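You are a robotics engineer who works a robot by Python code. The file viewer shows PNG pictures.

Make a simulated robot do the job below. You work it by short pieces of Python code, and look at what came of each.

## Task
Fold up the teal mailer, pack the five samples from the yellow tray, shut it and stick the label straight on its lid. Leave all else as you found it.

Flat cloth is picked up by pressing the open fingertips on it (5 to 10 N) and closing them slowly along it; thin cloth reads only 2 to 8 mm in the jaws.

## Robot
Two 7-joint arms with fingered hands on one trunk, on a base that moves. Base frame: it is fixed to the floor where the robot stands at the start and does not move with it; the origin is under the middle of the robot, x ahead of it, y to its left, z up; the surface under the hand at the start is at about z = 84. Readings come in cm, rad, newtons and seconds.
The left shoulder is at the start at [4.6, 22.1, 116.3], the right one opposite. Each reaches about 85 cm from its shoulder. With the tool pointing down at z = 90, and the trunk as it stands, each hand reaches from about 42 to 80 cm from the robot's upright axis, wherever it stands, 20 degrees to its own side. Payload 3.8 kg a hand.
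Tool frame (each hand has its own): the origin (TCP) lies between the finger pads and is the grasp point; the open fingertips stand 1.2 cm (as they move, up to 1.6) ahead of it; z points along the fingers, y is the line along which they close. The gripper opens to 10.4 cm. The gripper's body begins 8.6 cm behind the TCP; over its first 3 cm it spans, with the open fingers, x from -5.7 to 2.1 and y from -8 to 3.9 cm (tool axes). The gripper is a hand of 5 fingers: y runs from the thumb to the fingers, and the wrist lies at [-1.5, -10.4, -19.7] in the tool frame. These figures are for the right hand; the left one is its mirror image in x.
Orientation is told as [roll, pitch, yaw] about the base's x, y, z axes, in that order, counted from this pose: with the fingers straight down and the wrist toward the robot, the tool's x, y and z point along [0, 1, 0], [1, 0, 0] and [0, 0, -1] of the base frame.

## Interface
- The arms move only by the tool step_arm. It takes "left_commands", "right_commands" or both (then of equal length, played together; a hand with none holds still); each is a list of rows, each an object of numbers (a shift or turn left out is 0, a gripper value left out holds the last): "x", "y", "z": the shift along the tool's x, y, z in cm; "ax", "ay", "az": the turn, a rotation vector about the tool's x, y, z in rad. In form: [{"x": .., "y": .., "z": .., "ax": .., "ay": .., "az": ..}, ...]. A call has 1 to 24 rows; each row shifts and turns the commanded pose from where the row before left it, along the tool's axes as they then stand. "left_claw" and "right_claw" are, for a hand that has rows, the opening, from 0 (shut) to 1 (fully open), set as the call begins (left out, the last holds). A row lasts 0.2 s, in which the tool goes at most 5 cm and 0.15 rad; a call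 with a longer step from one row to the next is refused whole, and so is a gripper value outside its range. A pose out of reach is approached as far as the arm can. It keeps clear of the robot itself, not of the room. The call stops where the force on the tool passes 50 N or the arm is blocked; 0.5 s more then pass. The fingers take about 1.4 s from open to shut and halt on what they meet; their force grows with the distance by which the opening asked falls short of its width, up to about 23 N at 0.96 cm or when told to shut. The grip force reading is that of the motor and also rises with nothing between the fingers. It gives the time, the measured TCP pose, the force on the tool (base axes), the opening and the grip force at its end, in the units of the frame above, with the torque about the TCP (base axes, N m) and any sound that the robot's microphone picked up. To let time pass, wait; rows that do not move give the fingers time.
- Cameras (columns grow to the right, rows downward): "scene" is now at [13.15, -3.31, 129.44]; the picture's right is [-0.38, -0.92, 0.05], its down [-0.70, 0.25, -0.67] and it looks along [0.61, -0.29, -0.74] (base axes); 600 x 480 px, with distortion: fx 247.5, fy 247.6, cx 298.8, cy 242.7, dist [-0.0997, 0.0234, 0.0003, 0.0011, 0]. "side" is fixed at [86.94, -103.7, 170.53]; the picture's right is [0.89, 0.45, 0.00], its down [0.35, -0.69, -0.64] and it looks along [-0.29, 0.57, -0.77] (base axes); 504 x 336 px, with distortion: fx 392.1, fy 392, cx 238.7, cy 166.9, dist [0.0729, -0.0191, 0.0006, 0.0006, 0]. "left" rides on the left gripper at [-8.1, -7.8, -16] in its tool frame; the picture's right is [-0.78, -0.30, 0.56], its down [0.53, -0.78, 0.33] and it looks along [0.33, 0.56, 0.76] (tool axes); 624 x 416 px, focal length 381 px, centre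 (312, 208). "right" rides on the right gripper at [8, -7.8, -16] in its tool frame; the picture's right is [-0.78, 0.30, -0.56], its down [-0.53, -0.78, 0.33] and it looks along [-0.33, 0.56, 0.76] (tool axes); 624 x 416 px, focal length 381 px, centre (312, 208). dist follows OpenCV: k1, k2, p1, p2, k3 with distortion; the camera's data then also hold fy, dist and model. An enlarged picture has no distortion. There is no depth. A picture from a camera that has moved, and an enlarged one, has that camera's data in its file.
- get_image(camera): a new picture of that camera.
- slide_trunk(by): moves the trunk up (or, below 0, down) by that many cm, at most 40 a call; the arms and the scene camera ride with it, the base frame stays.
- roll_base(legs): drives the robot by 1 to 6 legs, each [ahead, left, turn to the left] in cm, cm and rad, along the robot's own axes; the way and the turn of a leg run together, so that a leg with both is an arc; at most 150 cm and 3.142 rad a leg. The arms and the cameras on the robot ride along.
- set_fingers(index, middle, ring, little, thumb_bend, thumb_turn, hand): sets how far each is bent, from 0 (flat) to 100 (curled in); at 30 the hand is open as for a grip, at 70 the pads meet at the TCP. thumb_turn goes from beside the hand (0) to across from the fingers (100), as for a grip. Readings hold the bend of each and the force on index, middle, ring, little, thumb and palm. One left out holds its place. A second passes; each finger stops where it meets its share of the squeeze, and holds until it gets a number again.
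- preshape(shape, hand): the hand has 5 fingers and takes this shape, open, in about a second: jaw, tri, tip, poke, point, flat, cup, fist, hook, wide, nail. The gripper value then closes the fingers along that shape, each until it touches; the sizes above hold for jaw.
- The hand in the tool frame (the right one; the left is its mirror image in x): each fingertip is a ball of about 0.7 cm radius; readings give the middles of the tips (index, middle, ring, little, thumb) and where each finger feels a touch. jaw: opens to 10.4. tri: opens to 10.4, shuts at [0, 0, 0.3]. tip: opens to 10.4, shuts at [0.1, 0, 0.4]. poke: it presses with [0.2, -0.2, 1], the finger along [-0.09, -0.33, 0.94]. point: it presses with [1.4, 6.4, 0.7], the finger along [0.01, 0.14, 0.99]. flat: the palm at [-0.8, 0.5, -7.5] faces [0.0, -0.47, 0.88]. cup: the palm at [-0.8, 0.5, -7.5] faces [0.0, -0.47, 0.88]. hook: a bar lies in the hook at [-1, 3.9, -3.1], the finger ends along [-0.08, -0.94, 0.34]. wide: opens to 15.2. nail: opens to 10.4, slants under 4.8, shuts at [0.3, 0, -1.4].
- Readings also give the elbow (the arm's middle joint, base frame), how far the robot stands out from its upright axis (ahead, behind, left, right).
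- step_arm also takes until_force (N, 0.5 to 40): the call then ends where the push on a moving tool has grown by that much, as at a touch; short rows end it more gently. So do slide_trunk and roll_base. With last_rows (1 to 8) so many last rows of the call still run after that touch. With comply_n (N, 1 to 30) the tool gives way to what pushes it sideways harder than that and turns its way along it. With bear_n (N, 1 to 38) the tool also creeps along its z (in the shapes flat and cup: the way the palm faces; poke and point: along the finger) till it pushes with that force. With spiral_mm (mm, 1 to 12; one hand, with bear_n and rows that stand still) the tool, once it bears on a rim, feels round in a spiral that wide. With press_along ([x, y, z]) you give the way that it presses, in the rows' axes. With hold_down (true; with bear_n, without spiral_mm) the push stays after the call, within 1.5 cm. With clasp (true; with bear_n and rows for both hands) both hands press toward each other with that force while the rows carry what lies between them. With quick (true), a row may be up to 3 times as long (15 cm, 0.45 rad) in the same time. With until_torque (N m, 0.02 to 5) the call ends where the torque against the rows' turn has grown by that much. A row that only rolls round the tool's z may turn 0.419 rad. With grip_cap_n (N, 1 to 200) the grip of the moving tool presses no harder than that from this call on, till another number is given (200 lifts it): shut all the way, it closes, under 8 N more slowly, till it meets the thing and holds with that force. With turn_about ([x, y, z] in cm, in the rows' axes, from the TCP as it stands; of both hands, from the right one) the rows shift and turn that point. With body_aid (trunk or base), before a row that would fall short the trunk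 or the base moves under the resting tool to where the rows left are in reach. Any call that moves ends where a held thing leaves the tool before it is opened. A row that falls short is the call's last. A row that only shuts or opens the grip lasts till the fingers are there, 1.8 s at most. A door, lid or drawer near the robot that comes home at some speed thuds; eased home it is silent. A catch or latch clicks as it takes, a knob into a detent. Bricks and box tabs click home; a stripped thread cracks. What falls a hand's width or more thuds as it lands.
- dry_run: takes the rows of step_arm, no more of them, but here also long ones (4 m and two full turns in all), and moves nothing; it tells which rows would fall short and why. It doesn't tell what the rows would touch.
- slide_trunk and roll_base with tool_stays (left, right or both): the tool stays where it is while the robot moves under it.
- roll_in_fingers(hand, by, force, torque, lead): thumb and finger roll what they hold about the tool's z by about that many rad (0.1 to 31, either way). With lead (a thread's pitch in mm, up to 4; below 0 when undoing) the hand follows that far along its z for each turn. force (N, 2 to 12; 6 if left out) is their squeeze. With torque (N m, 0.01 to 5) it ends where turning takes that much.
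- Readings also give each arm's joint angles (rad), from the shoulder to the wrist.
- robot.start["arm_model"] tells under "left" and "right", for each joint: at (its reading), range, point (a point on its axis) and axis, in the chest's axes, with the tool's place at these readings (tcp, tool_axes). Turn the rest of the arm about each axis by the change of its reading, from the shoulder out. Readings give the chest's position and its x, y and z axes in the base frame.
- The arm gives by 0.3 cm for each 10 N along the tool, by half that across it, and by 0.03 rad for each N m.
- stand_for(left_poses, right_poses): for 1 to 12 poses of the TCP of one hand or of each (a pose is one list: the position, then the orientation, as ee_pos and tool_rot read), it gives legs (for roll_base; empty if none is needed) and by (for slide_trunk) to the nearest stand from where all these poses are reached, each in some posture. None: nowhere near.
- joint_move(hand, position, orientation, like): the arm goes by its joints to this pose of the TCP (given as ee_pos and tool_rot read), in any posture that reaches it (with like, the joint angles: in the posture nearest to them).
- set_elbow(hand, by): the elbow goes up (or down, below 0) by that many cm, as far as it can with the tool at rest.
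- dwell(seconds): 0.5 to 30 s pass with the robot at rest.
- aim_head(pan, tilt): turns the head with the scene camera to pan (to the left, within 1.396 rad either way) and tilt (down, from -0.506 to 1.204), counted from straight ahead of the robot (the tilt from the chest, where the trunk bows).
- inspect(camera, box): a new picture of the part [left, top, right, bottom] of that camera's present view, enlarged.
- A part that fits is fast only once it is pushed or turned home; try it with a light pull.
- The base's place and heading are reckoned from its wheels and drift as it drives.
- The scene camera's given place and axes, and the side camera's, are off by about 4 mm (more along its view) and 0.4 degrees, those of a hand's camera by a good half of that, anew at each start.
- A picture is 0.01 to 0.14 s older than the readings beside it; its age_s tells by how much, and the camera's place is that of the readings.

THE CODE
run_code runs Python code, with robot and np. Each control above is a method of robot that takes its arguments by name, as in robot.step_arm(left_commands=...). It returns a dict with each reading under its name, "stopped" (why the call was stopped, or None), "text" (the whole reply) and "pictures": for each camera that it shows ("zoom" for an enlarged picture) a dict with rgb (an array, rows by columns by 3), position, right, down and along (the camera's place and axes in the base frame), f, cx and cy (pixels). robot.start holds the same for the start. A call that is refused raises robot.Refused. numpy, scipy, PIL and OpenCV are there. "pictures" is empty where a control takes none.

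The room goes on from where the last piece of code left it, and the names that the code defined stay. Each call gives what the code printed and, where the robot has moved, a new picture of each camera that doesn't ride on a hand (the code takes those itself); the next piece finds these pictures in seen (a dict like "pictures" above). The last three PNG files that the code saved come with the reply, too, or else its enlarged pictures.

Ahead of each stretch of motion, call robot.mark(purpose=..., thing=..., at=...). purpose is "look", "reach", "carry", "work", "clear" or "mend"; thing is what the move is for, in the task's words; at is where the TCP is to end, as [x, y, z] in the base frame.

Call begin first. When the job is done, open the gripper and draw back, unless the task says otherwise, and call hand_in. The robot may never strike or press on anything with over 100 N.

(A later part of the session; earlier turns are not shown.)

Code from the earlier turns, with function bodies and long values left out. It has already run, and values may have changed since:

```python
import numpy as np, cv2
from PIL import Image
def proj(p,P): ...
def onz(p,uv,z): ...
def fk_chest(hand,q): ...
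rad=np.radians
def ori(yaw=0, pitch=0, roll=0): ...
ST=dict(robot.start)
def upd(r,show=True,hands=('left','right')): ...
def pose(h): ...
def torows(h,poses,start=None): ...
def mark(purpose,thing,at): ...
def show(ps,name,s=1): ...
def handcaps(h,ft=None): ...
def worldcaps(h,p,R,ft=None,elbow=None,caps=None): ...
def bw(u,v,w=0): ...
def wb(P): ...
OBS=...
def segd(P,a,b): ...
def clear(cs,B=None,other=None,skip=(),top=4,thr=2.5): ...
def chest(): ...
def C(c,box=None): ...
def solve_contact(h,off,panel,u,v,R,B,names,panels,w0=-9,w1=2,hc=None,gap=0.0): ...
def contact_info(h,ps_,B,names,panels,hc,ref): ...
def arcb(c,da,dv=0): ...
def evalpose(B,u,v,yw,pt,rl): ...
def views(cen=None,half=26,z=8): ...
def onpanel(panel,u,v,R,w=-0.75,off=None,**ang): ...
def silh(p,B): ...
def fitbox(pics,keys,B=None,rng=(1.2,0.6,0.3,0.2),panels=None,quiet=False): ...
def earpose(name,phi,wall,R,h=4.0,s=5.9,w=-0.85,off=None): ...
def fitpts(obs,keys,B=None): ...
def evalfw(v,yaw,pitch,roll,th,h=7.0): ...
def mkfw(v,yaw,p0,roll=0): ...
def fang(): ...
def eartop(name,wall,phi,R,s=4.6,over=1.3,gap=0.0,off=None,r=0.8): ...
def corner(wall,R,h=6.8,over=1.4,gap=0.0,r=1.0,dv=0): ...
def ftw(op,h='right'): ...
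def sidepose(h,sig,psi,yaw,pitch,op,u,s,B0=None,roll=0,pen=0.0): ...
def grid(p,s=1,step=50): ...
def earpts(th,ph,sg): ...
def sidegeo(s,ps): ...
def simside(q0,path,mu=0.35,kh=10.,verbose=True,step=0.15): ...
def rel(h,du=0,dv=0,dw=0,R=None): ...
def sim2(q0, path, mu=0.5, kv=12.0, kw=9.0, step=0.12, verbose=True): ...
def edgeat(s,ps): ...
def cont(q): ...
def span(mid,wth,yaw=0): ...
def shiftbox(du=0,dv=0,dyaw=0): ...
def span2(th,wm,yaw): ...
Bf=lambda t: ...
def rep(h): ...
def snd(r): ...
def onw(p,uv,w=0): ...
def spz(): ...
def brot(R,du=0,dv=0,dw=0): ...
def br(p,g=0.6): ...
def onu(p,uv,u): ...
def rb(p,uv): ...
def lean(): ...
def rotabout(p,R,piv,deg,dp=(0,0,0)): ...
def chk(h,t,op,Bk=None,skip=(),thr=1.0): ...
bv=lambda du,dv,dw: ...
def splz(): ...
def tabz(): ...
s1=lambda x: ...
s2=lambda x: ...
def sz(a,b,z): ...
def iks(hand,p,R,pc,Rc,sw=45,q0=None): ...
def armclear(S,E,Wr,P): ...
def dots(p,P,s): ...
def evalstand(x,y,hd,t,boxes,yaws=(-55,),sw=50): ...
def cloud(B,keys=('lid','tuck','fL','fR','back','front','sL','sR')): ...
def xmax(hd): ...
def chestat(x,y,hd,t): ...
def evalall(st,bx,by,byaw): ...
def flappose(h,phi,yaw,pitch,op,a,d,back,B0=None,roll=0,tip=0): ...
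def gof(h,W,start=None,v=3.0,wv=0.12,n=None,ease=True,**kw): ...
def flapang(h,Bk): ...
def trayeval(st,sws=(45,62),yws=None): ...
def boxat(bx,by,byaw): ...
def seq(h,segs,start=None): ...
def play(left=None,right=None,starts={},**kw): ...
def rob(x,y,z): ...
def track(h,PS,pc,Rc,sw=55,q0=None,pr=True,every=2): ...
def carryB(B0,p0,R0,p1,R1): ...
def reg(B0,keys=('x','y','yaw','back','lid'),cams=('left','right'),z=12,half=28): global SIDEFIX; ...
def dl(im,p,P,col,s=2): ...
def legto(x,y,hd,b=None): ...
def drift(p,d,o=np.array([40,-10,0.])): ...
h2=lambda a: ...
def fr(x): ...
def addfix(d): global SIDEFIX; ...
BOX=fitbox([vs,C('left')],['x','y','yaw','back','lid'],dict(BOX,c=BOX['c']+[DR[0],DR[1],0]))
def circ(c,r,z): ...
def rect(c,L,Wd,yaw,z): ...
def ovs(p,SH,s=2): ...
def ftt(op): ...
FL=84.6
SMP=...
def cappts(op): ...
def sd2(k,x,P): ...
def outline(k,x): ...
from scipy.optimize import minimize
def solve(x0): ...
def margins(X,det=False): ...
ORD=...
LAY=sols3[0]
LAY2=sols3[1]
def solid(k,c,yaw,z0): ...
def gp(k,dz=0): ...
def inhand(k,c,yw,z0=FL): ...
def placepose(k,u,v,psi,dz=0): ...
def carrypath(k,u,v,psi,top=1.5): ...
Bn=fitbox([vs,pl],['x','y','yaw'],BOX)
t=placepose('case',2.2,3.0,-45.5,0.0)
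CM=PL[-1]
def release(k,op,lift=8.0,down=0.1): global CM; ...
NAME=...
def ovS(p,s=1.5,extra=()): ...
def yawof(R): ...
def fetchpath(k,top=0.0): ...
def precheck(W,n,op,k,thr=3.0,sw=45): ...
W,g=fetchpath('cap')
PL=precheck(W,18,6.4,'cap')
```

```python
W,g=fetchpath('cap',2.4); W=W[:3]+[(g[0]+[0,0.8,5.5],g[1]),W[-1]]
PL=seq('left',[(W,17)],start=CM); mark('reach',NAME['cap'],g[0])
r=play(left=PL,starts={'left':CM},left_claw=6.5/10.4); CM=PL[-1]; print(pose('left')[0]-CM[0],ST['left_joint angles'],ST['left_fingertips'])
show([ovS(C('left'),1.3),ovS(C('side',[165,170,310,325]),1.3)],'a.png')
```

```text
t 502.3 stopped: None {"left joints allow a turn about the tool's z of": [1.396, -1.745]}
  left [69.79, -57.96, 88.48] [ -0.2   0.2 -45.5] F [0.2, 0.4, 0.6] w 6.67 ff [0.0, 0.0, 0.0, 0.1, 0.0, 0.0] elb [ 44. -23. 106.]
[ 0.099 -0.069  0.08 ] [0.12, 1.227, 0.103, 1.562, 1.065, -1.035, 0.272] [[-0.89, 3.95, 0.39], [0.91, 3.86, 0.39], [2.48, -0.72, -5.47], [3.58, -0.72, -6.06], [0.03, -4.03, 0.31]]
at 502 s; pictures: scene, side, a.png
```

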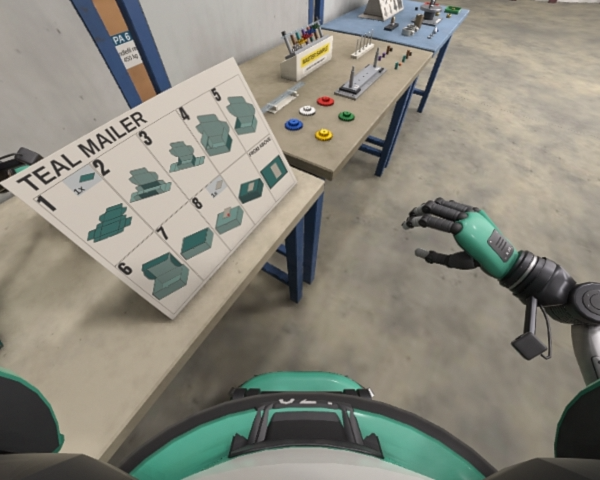

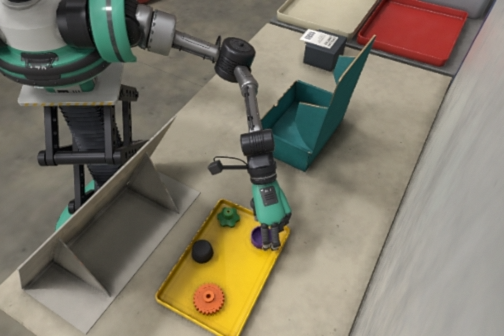

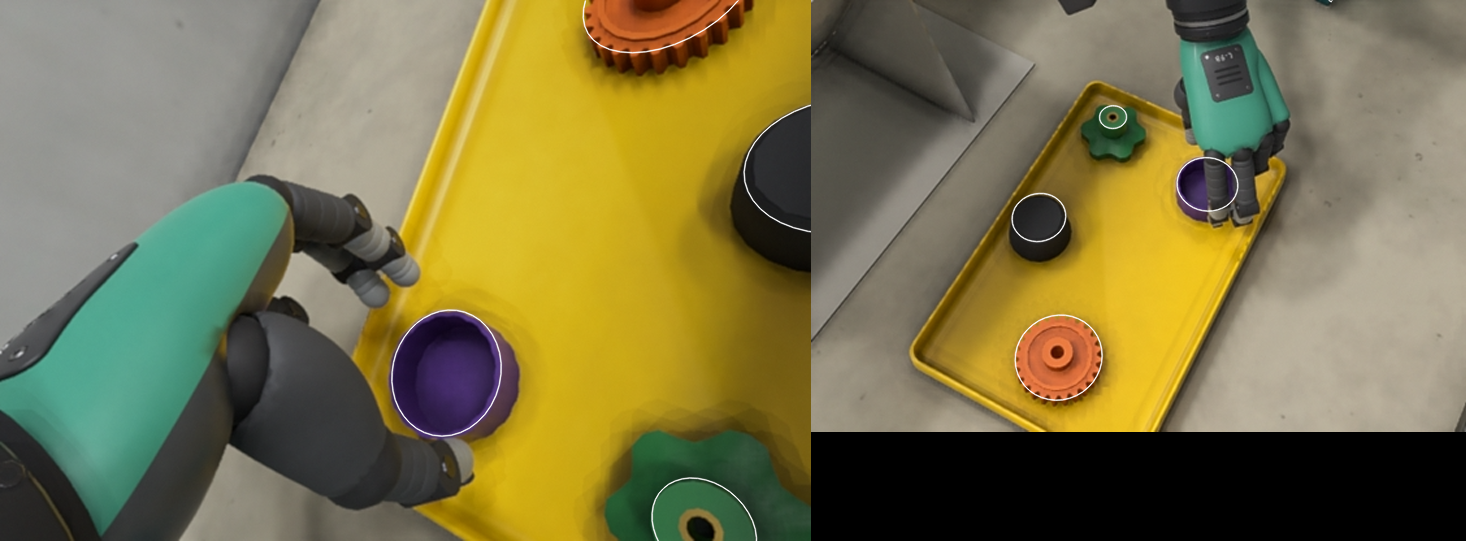

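```python
def grasp(k,cap=9,dxy=(0,0),dz=0,nr=5):
    global CM
    g=gp(k,dz); g=(g[0]+[dxy[0],dxy[1],0],g[1])
    if np.linalg.norm(g[0]-CM[0])>0.05:
        PL=seq('left',[([g],3)],start=CM); r=play(left=PL,starts={'left':CM}); CM=PL[-1]
        if r['stopped'] or max(r['left_finger forces'])>1.5: print('touched early'); return r
    r=upd(robot.step_arm(left_commands=[{}]*nr,left_claw=0.0,grip_cap_n=cap),hands=('left',)); print(ST['left_grasp_force'],ST['left_fingertips'],r.get('left_touch')); return r
r=grasp('cap',dxy=(-0.1,0))
show([ovS(C('left'),1.3),ovS(C('side',[165,170,310,325]),1.3)],'a.png')
```

```text
t 503.3 stopped: None {"left joints allow a turn about the tool's z of": [1.396, -2.443]}
  left [69.73, -57.7, 86.01] [ -0.2   0.1 -45.5] F [-0.5, -0.2, 0.4] w 6.67 ff [0.0, 0.1, 0.0, 0.0, 0.0, 0.0] elb [ 44. -23. 105.]
t 505.4 stopped: None {'left_mean force': [0.01, -0.01, -0.03], 'left_touch': [[-0.69, 2.34, 0.38], [0.71, 2.23, 0.33], None, None, [-0.17, -2.8, 0.32]], 'right_mean force': [0.01, 0.17, 0.04], "left joints allow a turn about the tool's z of": [1.396, -2.443]}
  left [69.72, -57.71, 86.0] [ -0.2   0.2 -45.5] F [-0.3, -0.2, -0.2] w 4.44 ff [4.5, 4.7, 0.0, 0.1, 8.3, 0.0] elb [ 44. -23. 105.]
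9.0 [[-0.95, 2.83, 0.35], [0.93, 2.63, 0.49], [2.5, -0.7, -6.34], [3.59, -0.79, -6.75], [0.05, -3.3, 0.36]] [[-0.69, 2.34, 0.38], [0.71, 2.23, 0.33], None, None, [-0.17, -2.8, 0.32]]
at 505 s; pictures: scene, side, a.png
```

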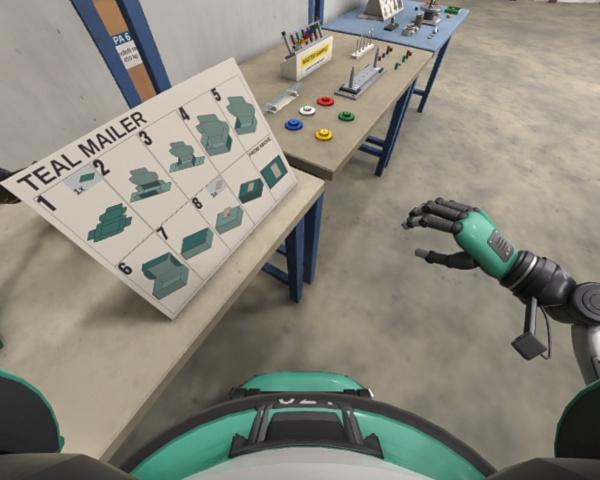

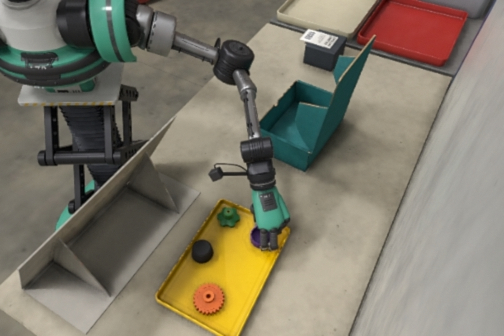

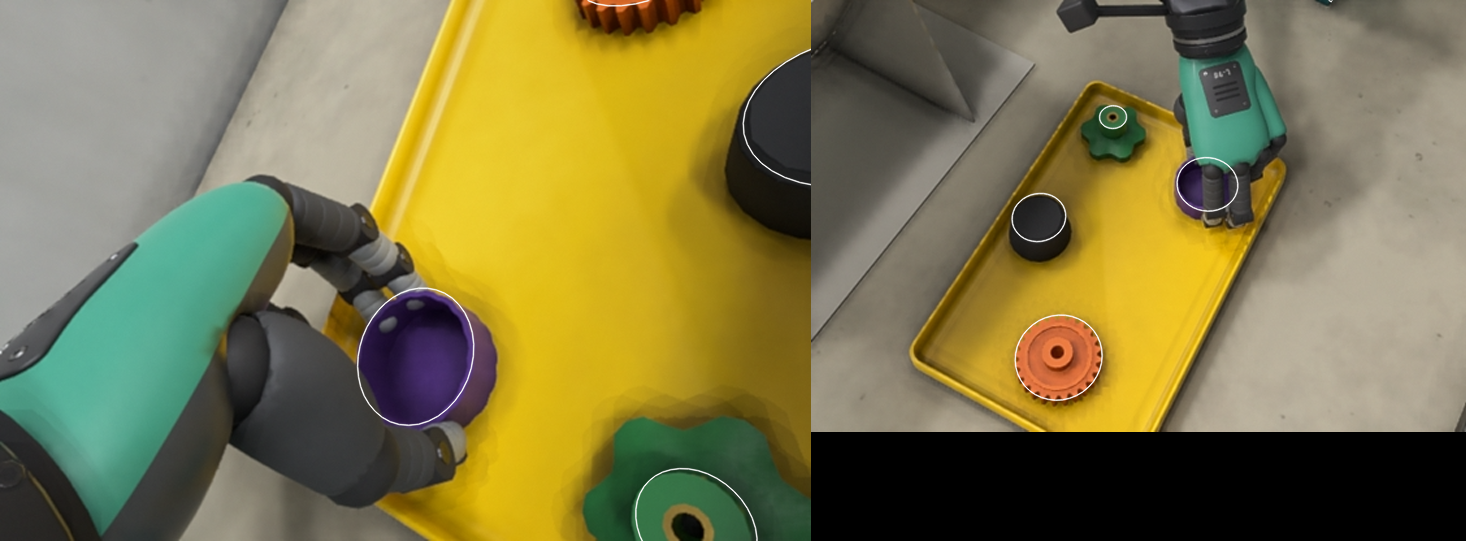

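```python
def resolve(order,x0,fixed):
    global ORD
    ORD=order; x0=np.array(x0,float).reshape(5,3); idx=[i for i,k in enumerate(order) if k not in fixed]
    def full(z):
        X=x0.copy(); X[idx]=z.reshape(-1,3); return X.ravel()
    names=list(margins(x0.ravel(),True)); keep=[i for i,n in enumerate(names) if n.replace('-',' ').split()[0] not in fixed]
    f=lambda z: margins(full(z))[keep]
    s=minimize(lambda z:np.log(np.exp(-f(z)*6).sum())/6,x0[idx].ravel(),bounds=[(-6,6),(-10,10),(rad(-75),rad(20))]*len(idx),method='SLSQP',options=dict(maxiter=80))
    X=full(s.x); M=margins(X,True)
    print([(k,round(a,2),round(b,2),round(np.degrees(c))) for k,(a,b,c) in zip(order,X.reshape(5,3).tolist())]); print('   ',{names[i]:round(float(M[names[i]]),2) for i in keep if M[names[i]]<1.0}); return X
xa=LAY[1].copy(); xa[:3]=[2.2,3.1,rad(-45.5)]; XA=resolve(LAY[2],xa,['case'])
xb=LAY2[1].reshape(5,3)[[0,3,1,2,4]].copy(); xb[0]=xa[:3]; XB=resolve(['case','cap','gear','foot','knob'],xb,['case'])
```

```text
[('case', 2.2, 3.1, -46), ('cap', -4.29, 1.0, -75), ('gear', 2.44, -5.4, -46), ('foot', -4.06, -6.16, -62), ('knob', -4.27, 7.8, -57)]
    {'cap front': 1.0, 'cap wall': 0.89, 'cap-case': 0.69, 'gear wall': 0.66, 'gear lid': 0.88, 'gear flap': 0.71, 'gear-case': 0.62, 'foot wall': 0.57, 'foot hand-cap': 0.73, 'foot-gear': 0.72, 'knob side': 0.66, 'knob front': 0.68, 'knob wall': 0.58, 'knob flap': 0.96, 'knob-case': 0.63, 'knob hand-case': 0.57}
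[('case', 2.2, 3.1, -46), ('cap', -2.87, -6.98, -36), ('gear', -3.98, -0.35, -75), ('foot', 2.49, -5.17, -52), ('knob', -4.22, 7.81, -56)]
    {'cap wall': 0.61, 'cap flap': 0.8, 'gear front': 0.54, 'gear-case': 0.64, 'gear-cap': 0.93, 'gear hand-cap': -0.72, 'foot wall': 0.58, 'foot lid': 0.63, 'foot flap': 0.89, 'foot-case': 0.86, 'foot-cap': 0.59, 'foot hand-gear': 0.54, 'knob side': 0.65, 'knob front': 0.73, 'knob wall': 0.59, 'knob flap': 0.9, 'knob-case': 0.61, 'knob hand-case': 0.56}
at 505 s; pictures: none, as the robot has not moved
```

```python
def holdinfo(k,off_xy,z0=FL):
    p,R=pose('left'); SMP[k].update(off=np.array([off_xy[0],off_xy[1],p[2]-z0]),dyaw=0.0,R0=ori(yawof(R),0)); OBS.pop(k,None)
holdinfo('cap',(0.0,-0.2)); OBS['case']=solid('case',SMP['case']['placed'],SMP['case']['placed'][2],84.35)
def carrypath(k,u,v,psi,top=0.0):
    p,R=CM; t=placepose(k,u,v,psi); y0=yawof(R); y1=yawof(t[1]); zc=t[0][2]+10.4; tb=wb(t[0])
    yy=lambda s: ori(y0+(y1-y0)*s,0)
    W=[(p+[0,0.2,3.5],R),(np.array([max(p[0],60)*0.6+25.0,p[1]*0.55-42*0.45,zc-0.5]),yy(0.3)),(bw(-7.0,-13,zc+0.8-84.35),yy(0.75))]
    if tb[1]>-2: W+=[(bw(min(tb[0],0)*0.6-1.8,tb[1]*0.7-2.5,zc+0.3-84.35),yy(0.97))]
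    W+=[(t[0]+[0,0,8.0],t[1]),(t[0]+[0,0,top],t[1])]
    return W,t
W,t=carrypath('cap',-4.29,1.0,-73); PL=precheck(W,22,4.6,'cap')
```

```text
{'tray': (2.0, 'f1c', 0), 'arm-card': (11.7, 1), 'arm-box': (3.2, 21), 'pR': (2.9, 'f0c', 13), 'front': (1.3, 'tha', 21), 'case': (1.3, 'thc', 21)}
every row is in reach
at 505 s; pictures: scene, side
```

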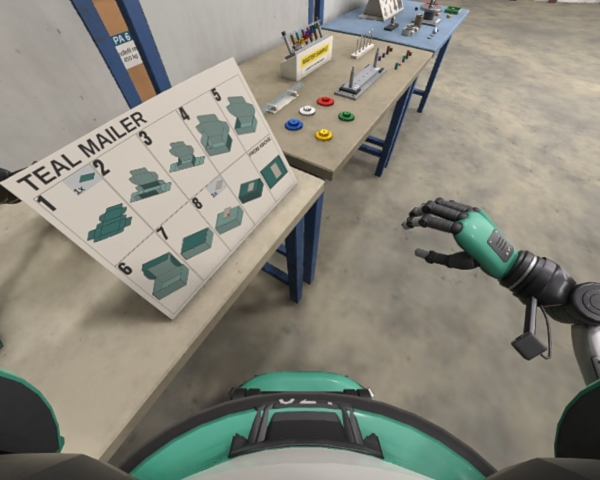

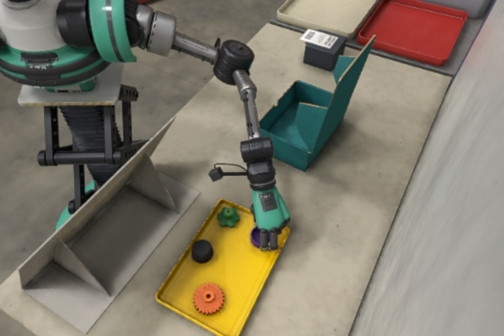

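```python
def carry(k,W,t,n=22,nd=5):
    global CM
    PL=seq('left',[(W,n)],start=CM); mark('carry',NAME[k],t[0])
    r=play(left=PL,starts={'left':CM}); CM=PL[-1]; print(wb(pose('left')[0]).round(2),wb(t[0]).round(2),ST['left_joint angles']); return r
r=carry('cap',W,t,n=23)
p,R=pose('left'); SMP['cap']['placed']=np.r_[(p+R@SMP['cap']['off'])[:2],0]
show([ovS(C('left'),1.3),ovS(views(cen=BOX['c']+[0,0,6],half=16)[0],1.3)],'a.png')
```

```text
t 510.5 stopped: None {'left_touch': [[-0.69, 2.25, 0.38], [0.76, 2.17, 0.43], None, None, [-0.22, -2.76, 0.3]], "left joints allow a turn about the tool's z of": [1.92, -2.618]}
  left [60.61, -17.68, 85.81] [ -0.2   0.  -79.6] F [-0.6, -0.5, 0.8] w 4.39 ff [4.4, 4.7, 0.0, 0.0, 8.3, 0.0] elb [ 28. -10. 101.]
[-4.32  1.06  1.46] [-4.23  0.81  1.4 ] [-0.689, 0.616, 1.419, 1.449, 1.564, -1.651, -1.319]
at 511 s; pictures: scene, side, a.png
```

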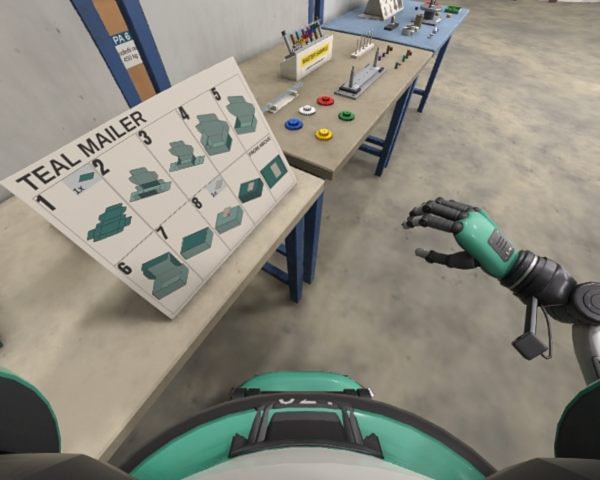

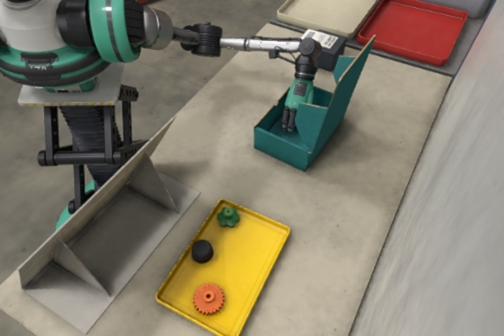

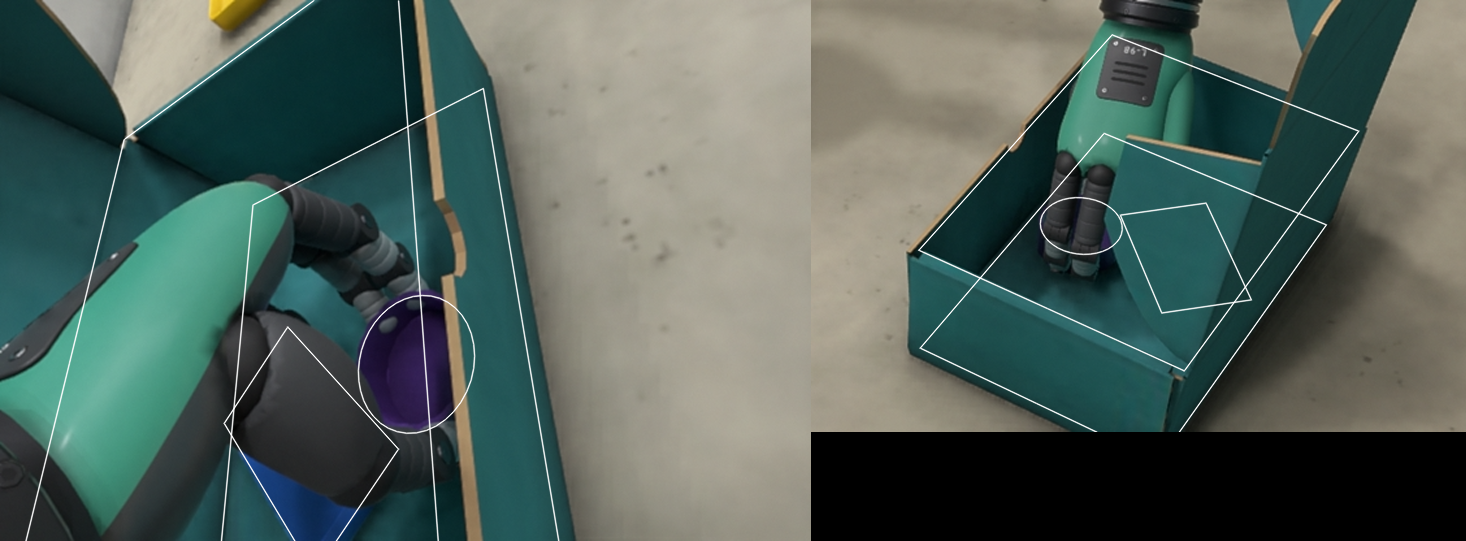

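```python
def release(k,op,lift=8.0,down=0.1,du=0.0):
    global CM
    a=(CM[0]-[0,0,down],CM[1]); b=(CM[0]+[0,0,lift]+bv(du,0,0),CM[1])
    PL=seq('left',[([a],1,False),(None,2),([(a[0]+[0,0,2.2],a[1]),b],4)],start=CM)
    mark('clear',NAME[k],b[0]); r=play(left=PL,starts={'left':CM},left_claw=op/10.4); CM=PL[-1]; return r
r=release('cap',6.2); print(pose('left')[0]-CM[0])
OBS['cap']=solid('cap',SMP['cap']['placed'],0,84.35)
show([ovS(C('left'),1.3),ovS(views(cen=BOX['c']+[0,0,6],half=16)[0],1.3)],'a.png')
for yw in(-62,-70,-80):
    SMP['gear']['yaw']=yw; W,g=fetchpath('gear'); print(yw)
    for sw in(40,60): PL=precheck(W,21,7.6,'gear',thr=5,sw=sw)
```

```text
t 513.2 stopped: None {"left joints allow a turn about the tool's z of": [0.873, -2.443]}
  left [60.98, -17.8, 93.93] [ -0.1   0.  -79.6] F [0.0, -0.4, -0.6] w 6.15 ff [0.0, 0.0, 0.1, 0.1, 0.0, 0.1] elb [ 30. -10. 103.]
  off target left [0.31 0.14 0.18]
[0.313 0.143 0.18 ]
-62
{'front': (3.0, 'thc', 5), 'arm-card': (3.5, 18), 'arm-box': (7.1, 0), 'fR': (3.4, 'f3a', 4), 'iR': (2.7, 'f0c', 3), 'pR': (2.6, 'f0c', 3), 'sR': (2.8, 'thc', 6), 'efR': (3.1, 'f0c', 3), 'card': (4.3, 'cam', 11), 'foot': (3.5, 'thb', 20), 'tray': (0.4, 'f0b', 20)}
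every row is in reach
{'front': (3.0, 'thc', 5), 'arm-card': (4.1, 18), 'arm-box': (7.1, 0), 'fR': (3.4, 'f3a', 4), 'iR': (2.7, 'f0c', 3), 'pR': (2.6, 'f0c', 3), 'sR': (2.8, 'thc', 6), 'efR': (3.1, 'f0c', 3), 'card': (4.3, 'cam', 11), 'foot': (3.5, 'thb', 20), 'tray': (0.4, 'f0b', 20)}
every row is in reach
-70
{'front': (3.1, 'thc', 4), 'arm-card': (3.8, 18), 'arm-box': (7.0, 0), 'fR': (3.5, 'f3a', 4), 'iR': (2.7, 'f0c', 3), 'pR': (2.6, 'f0c', 3), 'sR': (2.8, 'thc', 6), 'efR': (3.1, 'f0c', 3), 'card': (4.9, 'cam', 11), 'foot': (3.6, 'thb', 20), 'tray': (0.2, 'f0b', 20)}
every row is in reach
{'front': (3.1, 'thc', 4), 'arm-card': (4.4, 18), 'arm-box': (7.0, 0), 'fR': (3.5, 'f3a', 4), 'iR': (2.7, 'f0c', 3), 'pR': (2.6, 'f0c', 3), 'sR': (2.8, 'thc', 6), 'efR': (3.1, 'f0c', 3), 'card': (4.9, 'cam', 11), 'foot': (3.6, 'thb', 20), 'tray': (0.2, 'f0b', 20)}
every row is in reach
-80
{'front': (3.1, 'thc', 5), 'arm-card': (3.5, 20), 'arm-box': (7.0, 0), 'fR': (3.5, 'f3a', 3), 'iR': (2.7, 'f0c', 3), 'pR': (2.6, 'f0c', 3), 'sR': (2.8, 'thc', 6), 'efR': (3.1, 'f0c', 3), 'tray': (-0.1, 'f1b', 20), 'foot': (4.0, 'thb', 20)}
every row is in reach
{'front': (3.1, 'thc', 5), 'arm-card': (4.4, 18), 'arm-box': (7.0, 0), 'fR': (3.5, 'f3a', 3), 'iR': (2.7, 'f0c', 3), 'pR': (2.6, 'f0c', 3), 'sR': (2.8, 'thc', 6), 'efR': (3.1, 'f0c', 3), 'tray': (-0.1, 'f1b', 20), 'foot': (4.0, 'thb', 20)}
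every row is in reach
at 513 s; pictures: scene, side, a.png
```

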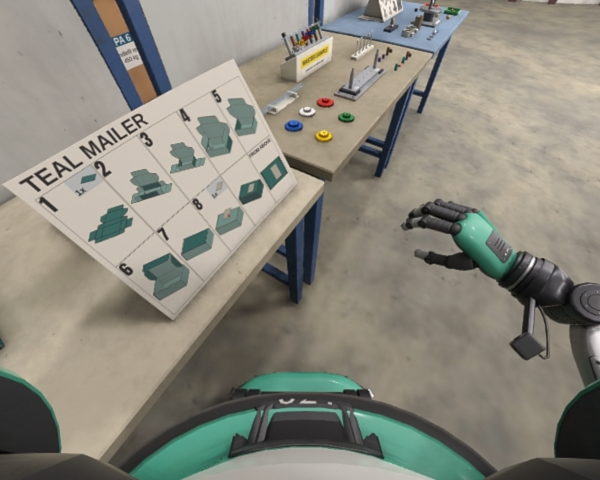

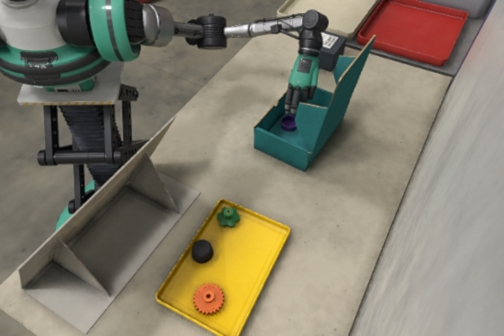

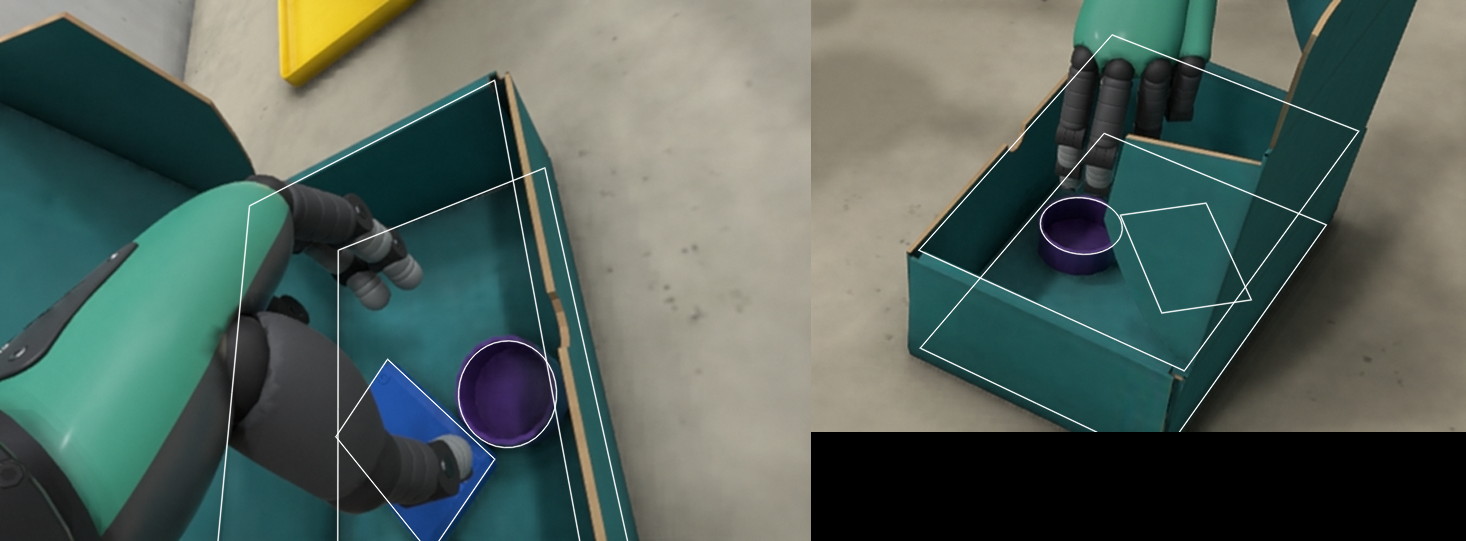

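```python
def armpts(h,q=None):
    pc,Rc=chest(); return pc+fk_chest(h,np.array(ST[h+'_joint angles']) if q is None else q)[2]@Rc.T
def armcl2(P,O): return min(segd(O,P[1],P[2]).min()-5,segd(O,P[2],P[3]).min()-4.0,segd(O,P[3],P[3]+1e-3).min()-6.5,segd(O,P[3],P[4]).min()-3.6,segd(O,P[4],P[5]).min()-3.0,segd(O,P[5],P[5]+1e-3).min()-5.5)
zc=C('scene',[0,150,90,222]); zs_=C('side',[150,100,210,140])
pc,Rc=chest(); SMP['gear']['yaw']=-64
for sw in(40,50,60,80):
    o=[]
    for dz in(0,4.5):
        q,e,S,E,Wr,s=iks('left',*gp('gear',dz),pc,Rc,sw); P=armpts('left',q); o.append(round(armcl2(P,OBS['card']),1))
    print(sw,o,P[3].round(),P[4].round(),P[5].round())
vs=C('side',[110,60,300,260]); im=cv2.resize(vs['rgb'],None,fx=2,fy=2)
for u in proj(vs,OBS['card']): cv2.circle(im,(int(u[0]*2),int(u[1]*2)),1,(255,0,0),-1)
Image.fromarray(im).save('a.png')
```

```text
40 [np.float64(4.8), np.float64(4.7)] [ 44. -40. 103.] [ 51. -48. 104.] [ 62. -67. 110.]
50 [np.float64(5.8), np.float64(5.5)] [ 45. -39. 105.] [ 52. -48. 105.] [ 62. -67. 110.]
60 [np.float64(6.4), np.float64(5.8)] [ 46. -38. 107.] [ 53. -47. 107.] [ 62. -67. 110.]
80 [np.float64(6.2), np.float64(6.5)] [ 47. -38. 112.] [ 54. -46. 111.] [ 62. -67. 110.]
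at 513 s; pictures: a.png
```

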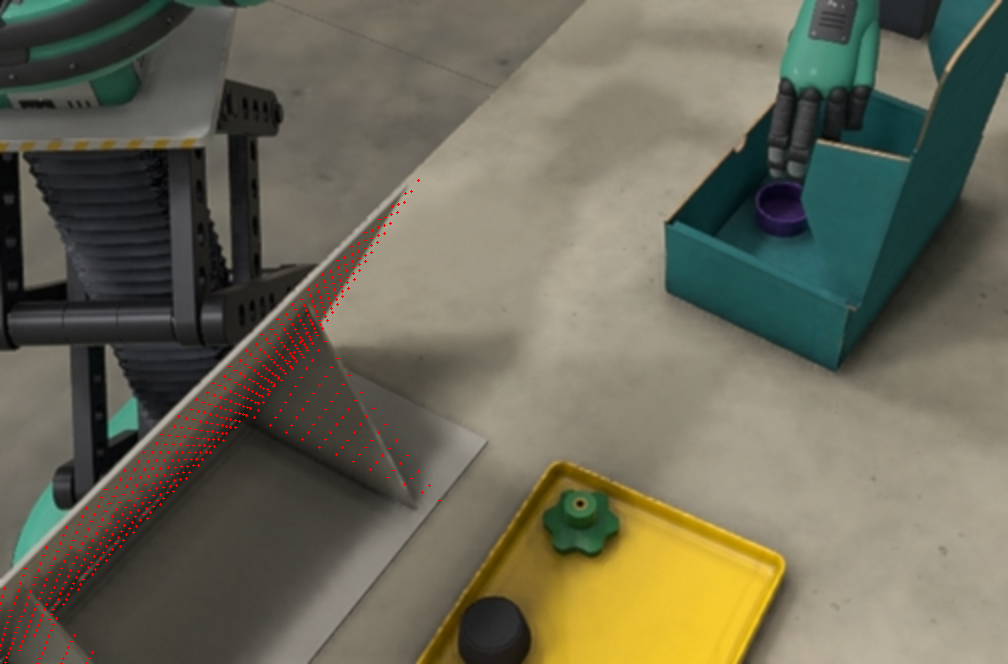

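```python
SMP['gear']['yaw']=-62; g=gp('gear')
W=[(bw(-4.0,-4.5,12.0),ori(-77,0)),(bw(-5.5,-13,12.3),ori(-73,0)),(np.array([63.5,-49,96]),ori(-67,0)),(np.array([66,-68,93.5]),ori(-63,0)),(g[0]+[0,0.8,5.2],g[1]),(g[0]+[0,0,2.5],g[1])]
PL=precheck(W,20,7.8,'gear',thr=6,sw=55)
mark('reach',NAME['gear'],g[0])
r=play(left=PL,starts={'left':CM},left_claw=7.7/10.4); CM=PL[-1]; print(pose('left')[0]-CM[0],ST['left_joint angles'],ST['left_fingertips'],armcl2(armpts('left'),OBS['card']))
show([ovS(C('left'),1.3),ovS(C('side',[165,180,310,335]),1.3)],'a.png')
```

```text
{'front': (3.4, 'thc', 0), 'fR': (2.2, 'f3a', 4), 'iR': (2.6, 'f0c', 3), 'arm-card': (4.0, 18), 'arm-box': (6.7, 8), 'pR': (2.5, 'f0c', 3), 'sR': (2.7, 'f0c', 3), 'efR': (2.9, 'f0c', 3), 'ebR': (5.0, 'f1c', 3), 'card': (5.6, 'cam', 11), 'foot': (3.6, 'thc', 19), 'tray': (1.3, 'f0c', 19)}
every row is in reach
t 517.9 stopped: None {"left joints allow a turn about the tool's z of": [0.0, -1.222]}
  left [65.57, -76.71, 88.28] [ -0.3  -0.1 -62.2] F [-1.0, -0.6, 0.2] w 7.67 ff [0.0, 0.1, 0.1, 0.0, 0.0, 0.1] elb [ 47. -41. 121.]
[-0.066  0.096 -0.02 ] [-1.075, 2.26, 0.661, 1.161, 2.025, -0.478, 0.08] [[-0.9, 4.61, 0.39], [0.96, 4.61, 0.47], [2.55, -0.7, -5.52], [3.65, -0.82, -6.18], [0.04, -4.75, 0.24]] 7.674892530113876
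at 518 s; pictures: scene, side, a.png
```

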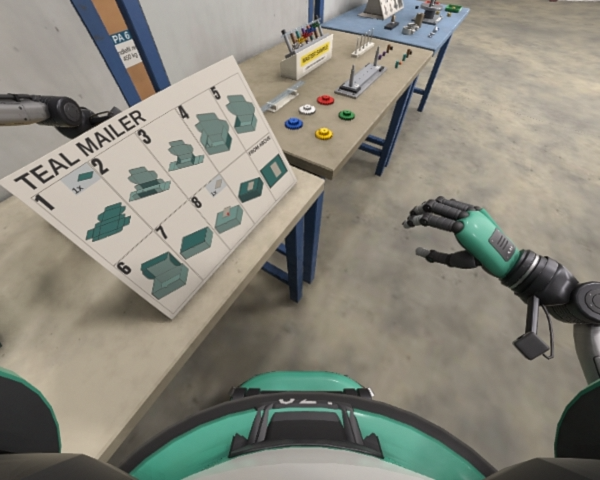

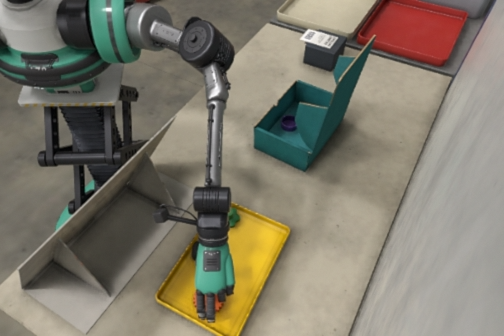

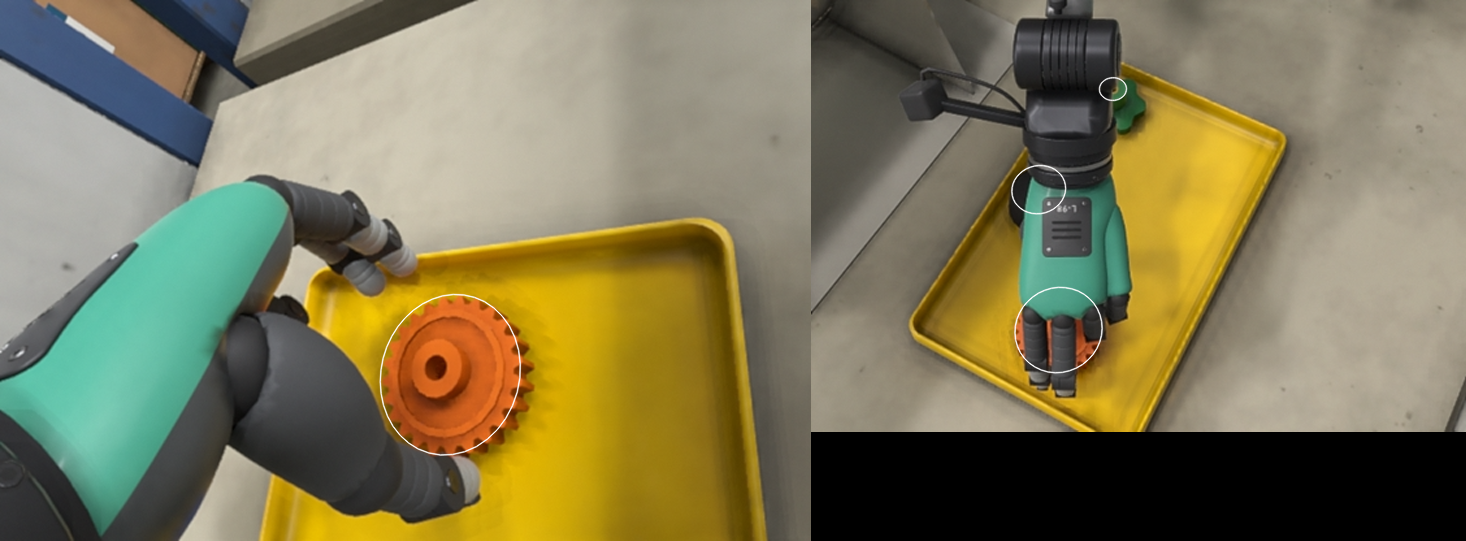

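```python
pl=C('left'); hc_=onz(pl,((436+.5)/1.3-.5,(368+.5)/1.3-.5),86.8); print(hc_,SMP['gear']['c'])
SMP['gear']['c']=hc_[:2]
r=grasp('gear',cap=9,dz=0.02)
show([ovS(C('left'),1.3),ovS(C('side',[165,180,310,335]),1.3)],'a.png')
```

```text
[ 65.519 -76.724  86.8  ] [ 65.636 -76.806]
t 518.9 stopped: None {"left joints allow a turn about the tool's z of": [0.0, 0.0]}
  left [65.62, -76.54, 86.0] [ -0.3  -0.1 -62.2] F [-0.9, -0.3, 0.3] w 7.67 ff [0.0, 0.0, 0.0, 0.1, 0.1, 0.0] elb [ 47. -41. 120.]
t 520.9 stopped: None {'left_mean force': [0.05, -0.08, 0.17], 'left_touch': [[-0.87, 3.4, 0.46], [0.8, 3.29, 0.45], None, None, [-0.07, -3.16, 0.3]], 'right_mean force': [-0.04, -0.06, -0.04], "left joints allow a turn about the tool's z of": [0.0, 0.0]}
  left [65.61, -76.56, 86.03] [ -0.3  -0.1 -62.2] F [1.0, 0.1, -0.4] w 6.06 ff [3.9, 4.5, 0.0, 0.0, 8.4, 0.1] elb [ 47. -41. 120.]
9.3 [[-0.9, 3.85, 0.41], [0.82, 3.73, 0.45], [2.48, -0.52, -6.38], [3.67, -0.59, -6.92], [0.0, -3.78, 0.37]] [[-0.87, 3.4, 0.46], [0.8, 3.29, 0.45], None, None, [-0.07, -3.16, 0.3]]
at 521 s; pictures: scene, side, a.png
```

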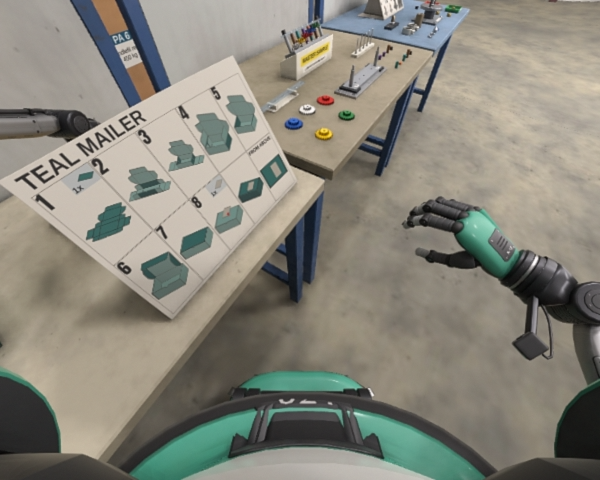

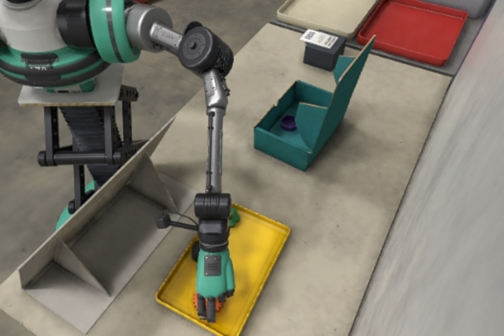

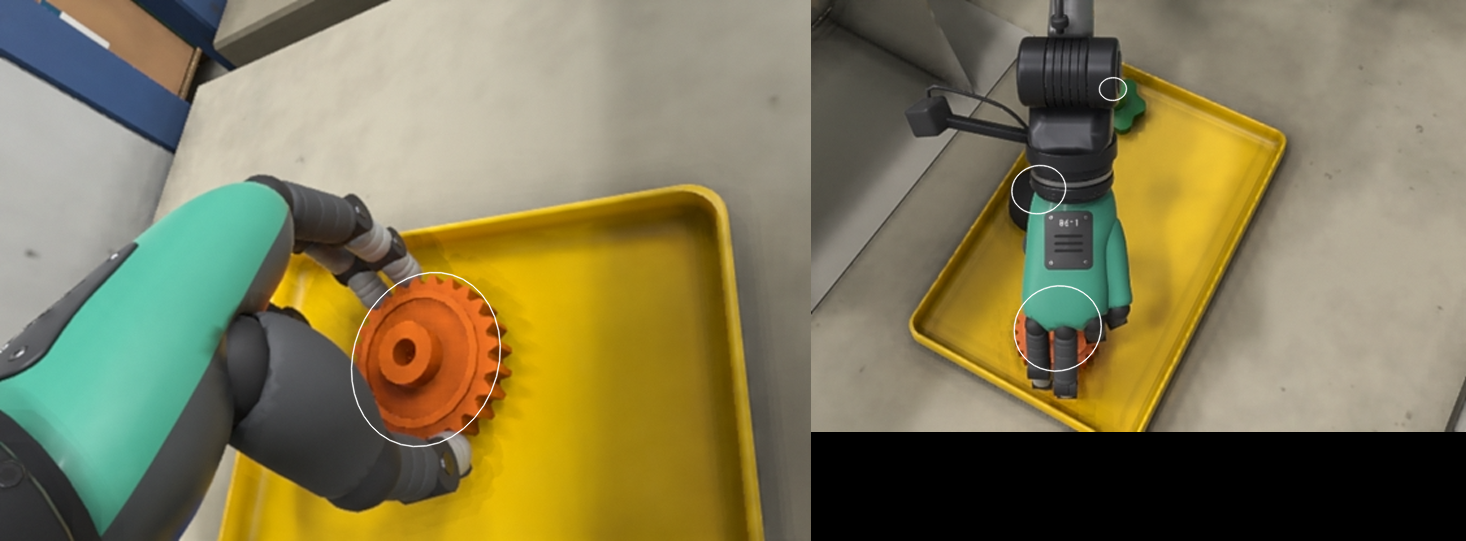

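```python
pl=C('left'); hc_=onz(pl,((404+.5)/1.3-.5,(352+.5)/1.3-.5),86.8); p,R=pose('left'); o=R.T@(hc_-p); print(o)
holdinfo('gear',(o[0],o[1]))
xa=XA.copy(); xa[3:5]=wb(np.r_[SMP['cap']['placed'][:2],84.35])[:2]; XA=resolve(['case','cap','gear','foot','knob'],xa,['case','cap'])
u,v,psi=XA.reshape(5,3)[2]; t=placepose('gear',u,v,np.degrees(psi)); p,R=CM; y1=yawof(t[1])
W=[(p+[0,0.2,3.5],R),(np.array([66,-68,93.5]),ori(-61,0)),(np.array([63,-49,96.3]),ori(-59,0)),(bw(-6.5,-13,12.6),ori(-56,0)),(bw(-1.8,-5.2,12.2),ori(-53,0)),(t[0]+bv(-0.3,0.4,7.5),t[1]),(t[0]+[0,0,3],t[1]),t]
PL=precheck(W,27,6.1,'gear',thr=3,sw=55)
```

```text
[-0.017  0.062 -0.77 ]
[('case', 2.2, 3.1, -46), ('cap', -4.38, 1.25, -75), ('gear', 2.44, -5.4, -46), ('foot', -4.06, -6.16, -62), ('knob', -4.27, 7.8, -57)]
    {'gear wall': 0.66, 'gear lid': 0.88, 'gear flap': 0.71, 'gear-case': 0.62, 'foot wall': 0.57, 'foot hand-cap': 0.94, 'foot-gear': 0.72, 'knob side': 0.66, 'knob front': 0.68, 'knob wall': 0.58, 'knob flap': 0.96, 'knob-case': 0.63, 'knob hand-case': 0.57, 'knob hand-cap': 0.97}
{'tray': (1.6, 'f0c', 0), 'arm-card': (5.4, 0), 'arm-box': (5.2, 26), 'fR': (1.4, 'f1a', 19), 'pR': (1.9, 'f0a', 24), 'iR': (1.8, 'f0a', 24), 'lid': (0.9, 'f3a', 25), 'back': (0.8, 'f3a', 26), 'ebR': (2.4, 'f0a', 25), 'sR': (2.5, 'f0a', 25), 'case': (1.9, 'thc', 26), 'cap': (2.0, 'thc', 26)}
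every row is in reach
at 521 s; pictures: scene, side
```

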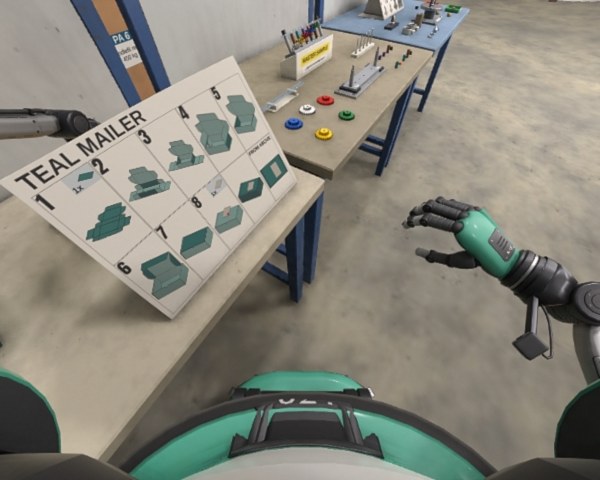

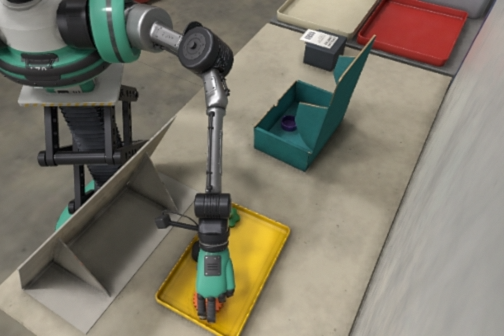

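```python
W=[(p+[0,0.2,3.5],R),(np.array([66,-68,93.5]),ori(-61,0)),(np.array([63,-49,96.3]),ori(-59,0)),(bw(-7,-12.5,12.6),ori(-56,0)),(bw(-2.4,-4.6,12.2),ori(-53,0)),(t[0]+bv(-0.3,0.4,6.5),t[1])]
PL=precheck(W,23,6.1,'gear',thr=3,sw=55)
mark('carry',NAME['gear'],t[0]); r=play(left=PL,starts={'left':CM}); CM=PL[-1]; print(pose('left')[0]-CM[0],ST['left_joint angles'])
show([ovS(C('left'),1.3),ovS(views(cen=BOX['c']+[0,0,6],half=16)[0],1.3)],'a.png')
```

```text
{'tray': (1.7, 'f0c', 0), 'arm-card': (5.5, 0), 'arm-box': (6.6, 22), 'pR': (2.6, 'f0b', 22), 'fR': (1.6, 'f0a', 22), 'lid': (1.7, 'f3a', 22), 'back': (1.9, 'f1b', 22), 'iR': (2.6, 'f0b', 22)}
every row is in reach
t 526.2 stopped: None {'left_touch': [[-0.84, 3.37, 0.48], [0.74, 3.32, 0.39], None, None, [-0.05, -3.2, 0.35]], "left joints allow a turn about the tool's z of": [1.745, -1.92]}
  left [66.46, -24.22, 92.32] [  0.1  -0.1 -52.6] F [-1.1, 0.0, -0.4] w 6.0 ff [3.8, 4.3, 0.1, 0.1, 8.0, 0.0] elb [ 31. -12. 100.]
[0.142 0.156 0.04 ] [-0.541, 0.688, 1.403, 1.639, 1.302, -1.522, -0.675]
at 526 s; pictures: scene, side, a.png
```

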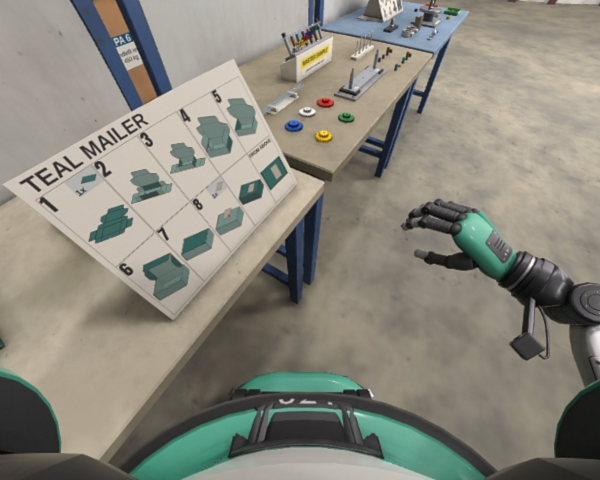

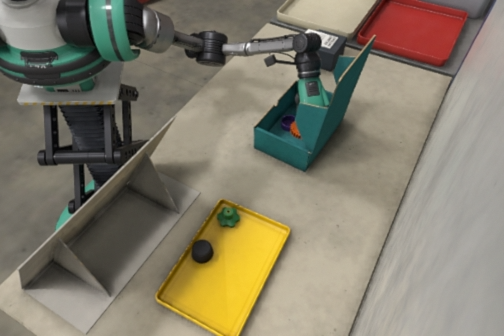

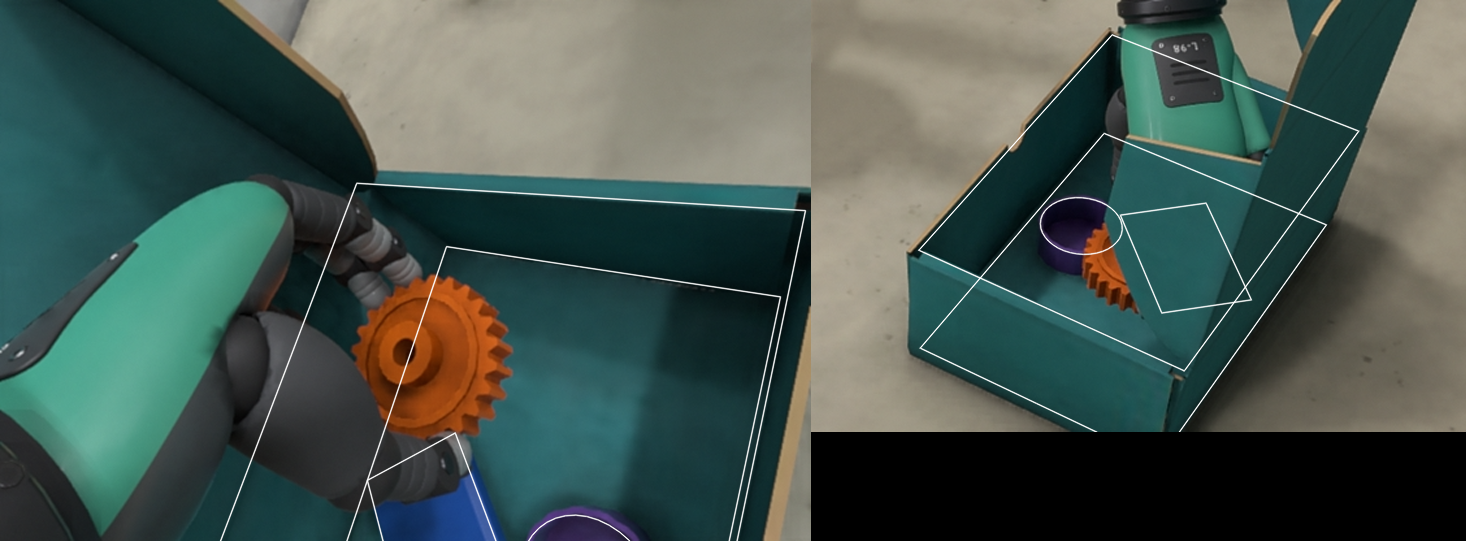

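```python
t2=(t[0]-[0.12,0.15,0.05],t[1])
PL=seq('left',[([(t2[0]+[0,0,3],t2[1]),t2],5)],start=CM); r=play(left=PL,starts={'left':CM}); CM=PL[-1]; print(wb(pose('left')[0]).round(2),wb(t[0]).round(2))
p,R=pose('left'); SMP['gear']['placed']=np.r_[(p+R@SMP['gear']['off'])[:2],0]
a=ovS(C('left'),1.3)
if not r['stopped'] and abs(np.array(r['left_force'])).max()<4:
    r=release('gear',7.6,du=-0.3)
show([a,ovS(C('left'),1.3)],'a.png')
```

```text
t 527.6 stopped: None {'left_touch': [[-0.93, 3.44, 0.51], [0.82, 3.36, 0.44], None, None, [-0.15, -3.16, 0.34]], "left joints allow a turn about the tool's z of": [2.269, -2.094]}
  left [66.58, -24.95, 85.99] [  0.1  -0.1 -52.6] F [-0.1, -0.5, -0.1] w 6.0 ff [3.9, 4.4, 0.0, 0.0, 8.1, 0.0] elb [ 30. -13.  98.]
[ 2.43 -5.49  1.64] [ 2.41 -5.35  1.43]
t 530.4 stopped: None {"left joints allow a turn about the tool's z of": [1.571, -2.269]}
  left [66.43, -24.88, 93.74] [  0.1  -0.1 -52.6] F [0.1, 0.0, 0.1] w 7.64 ff [0.1, 0.1, 0.0, 0.1, 0.0, 0.1] elb [ 31. -13. 100.]
at 530 s; pictures: scene, side, a.png
```

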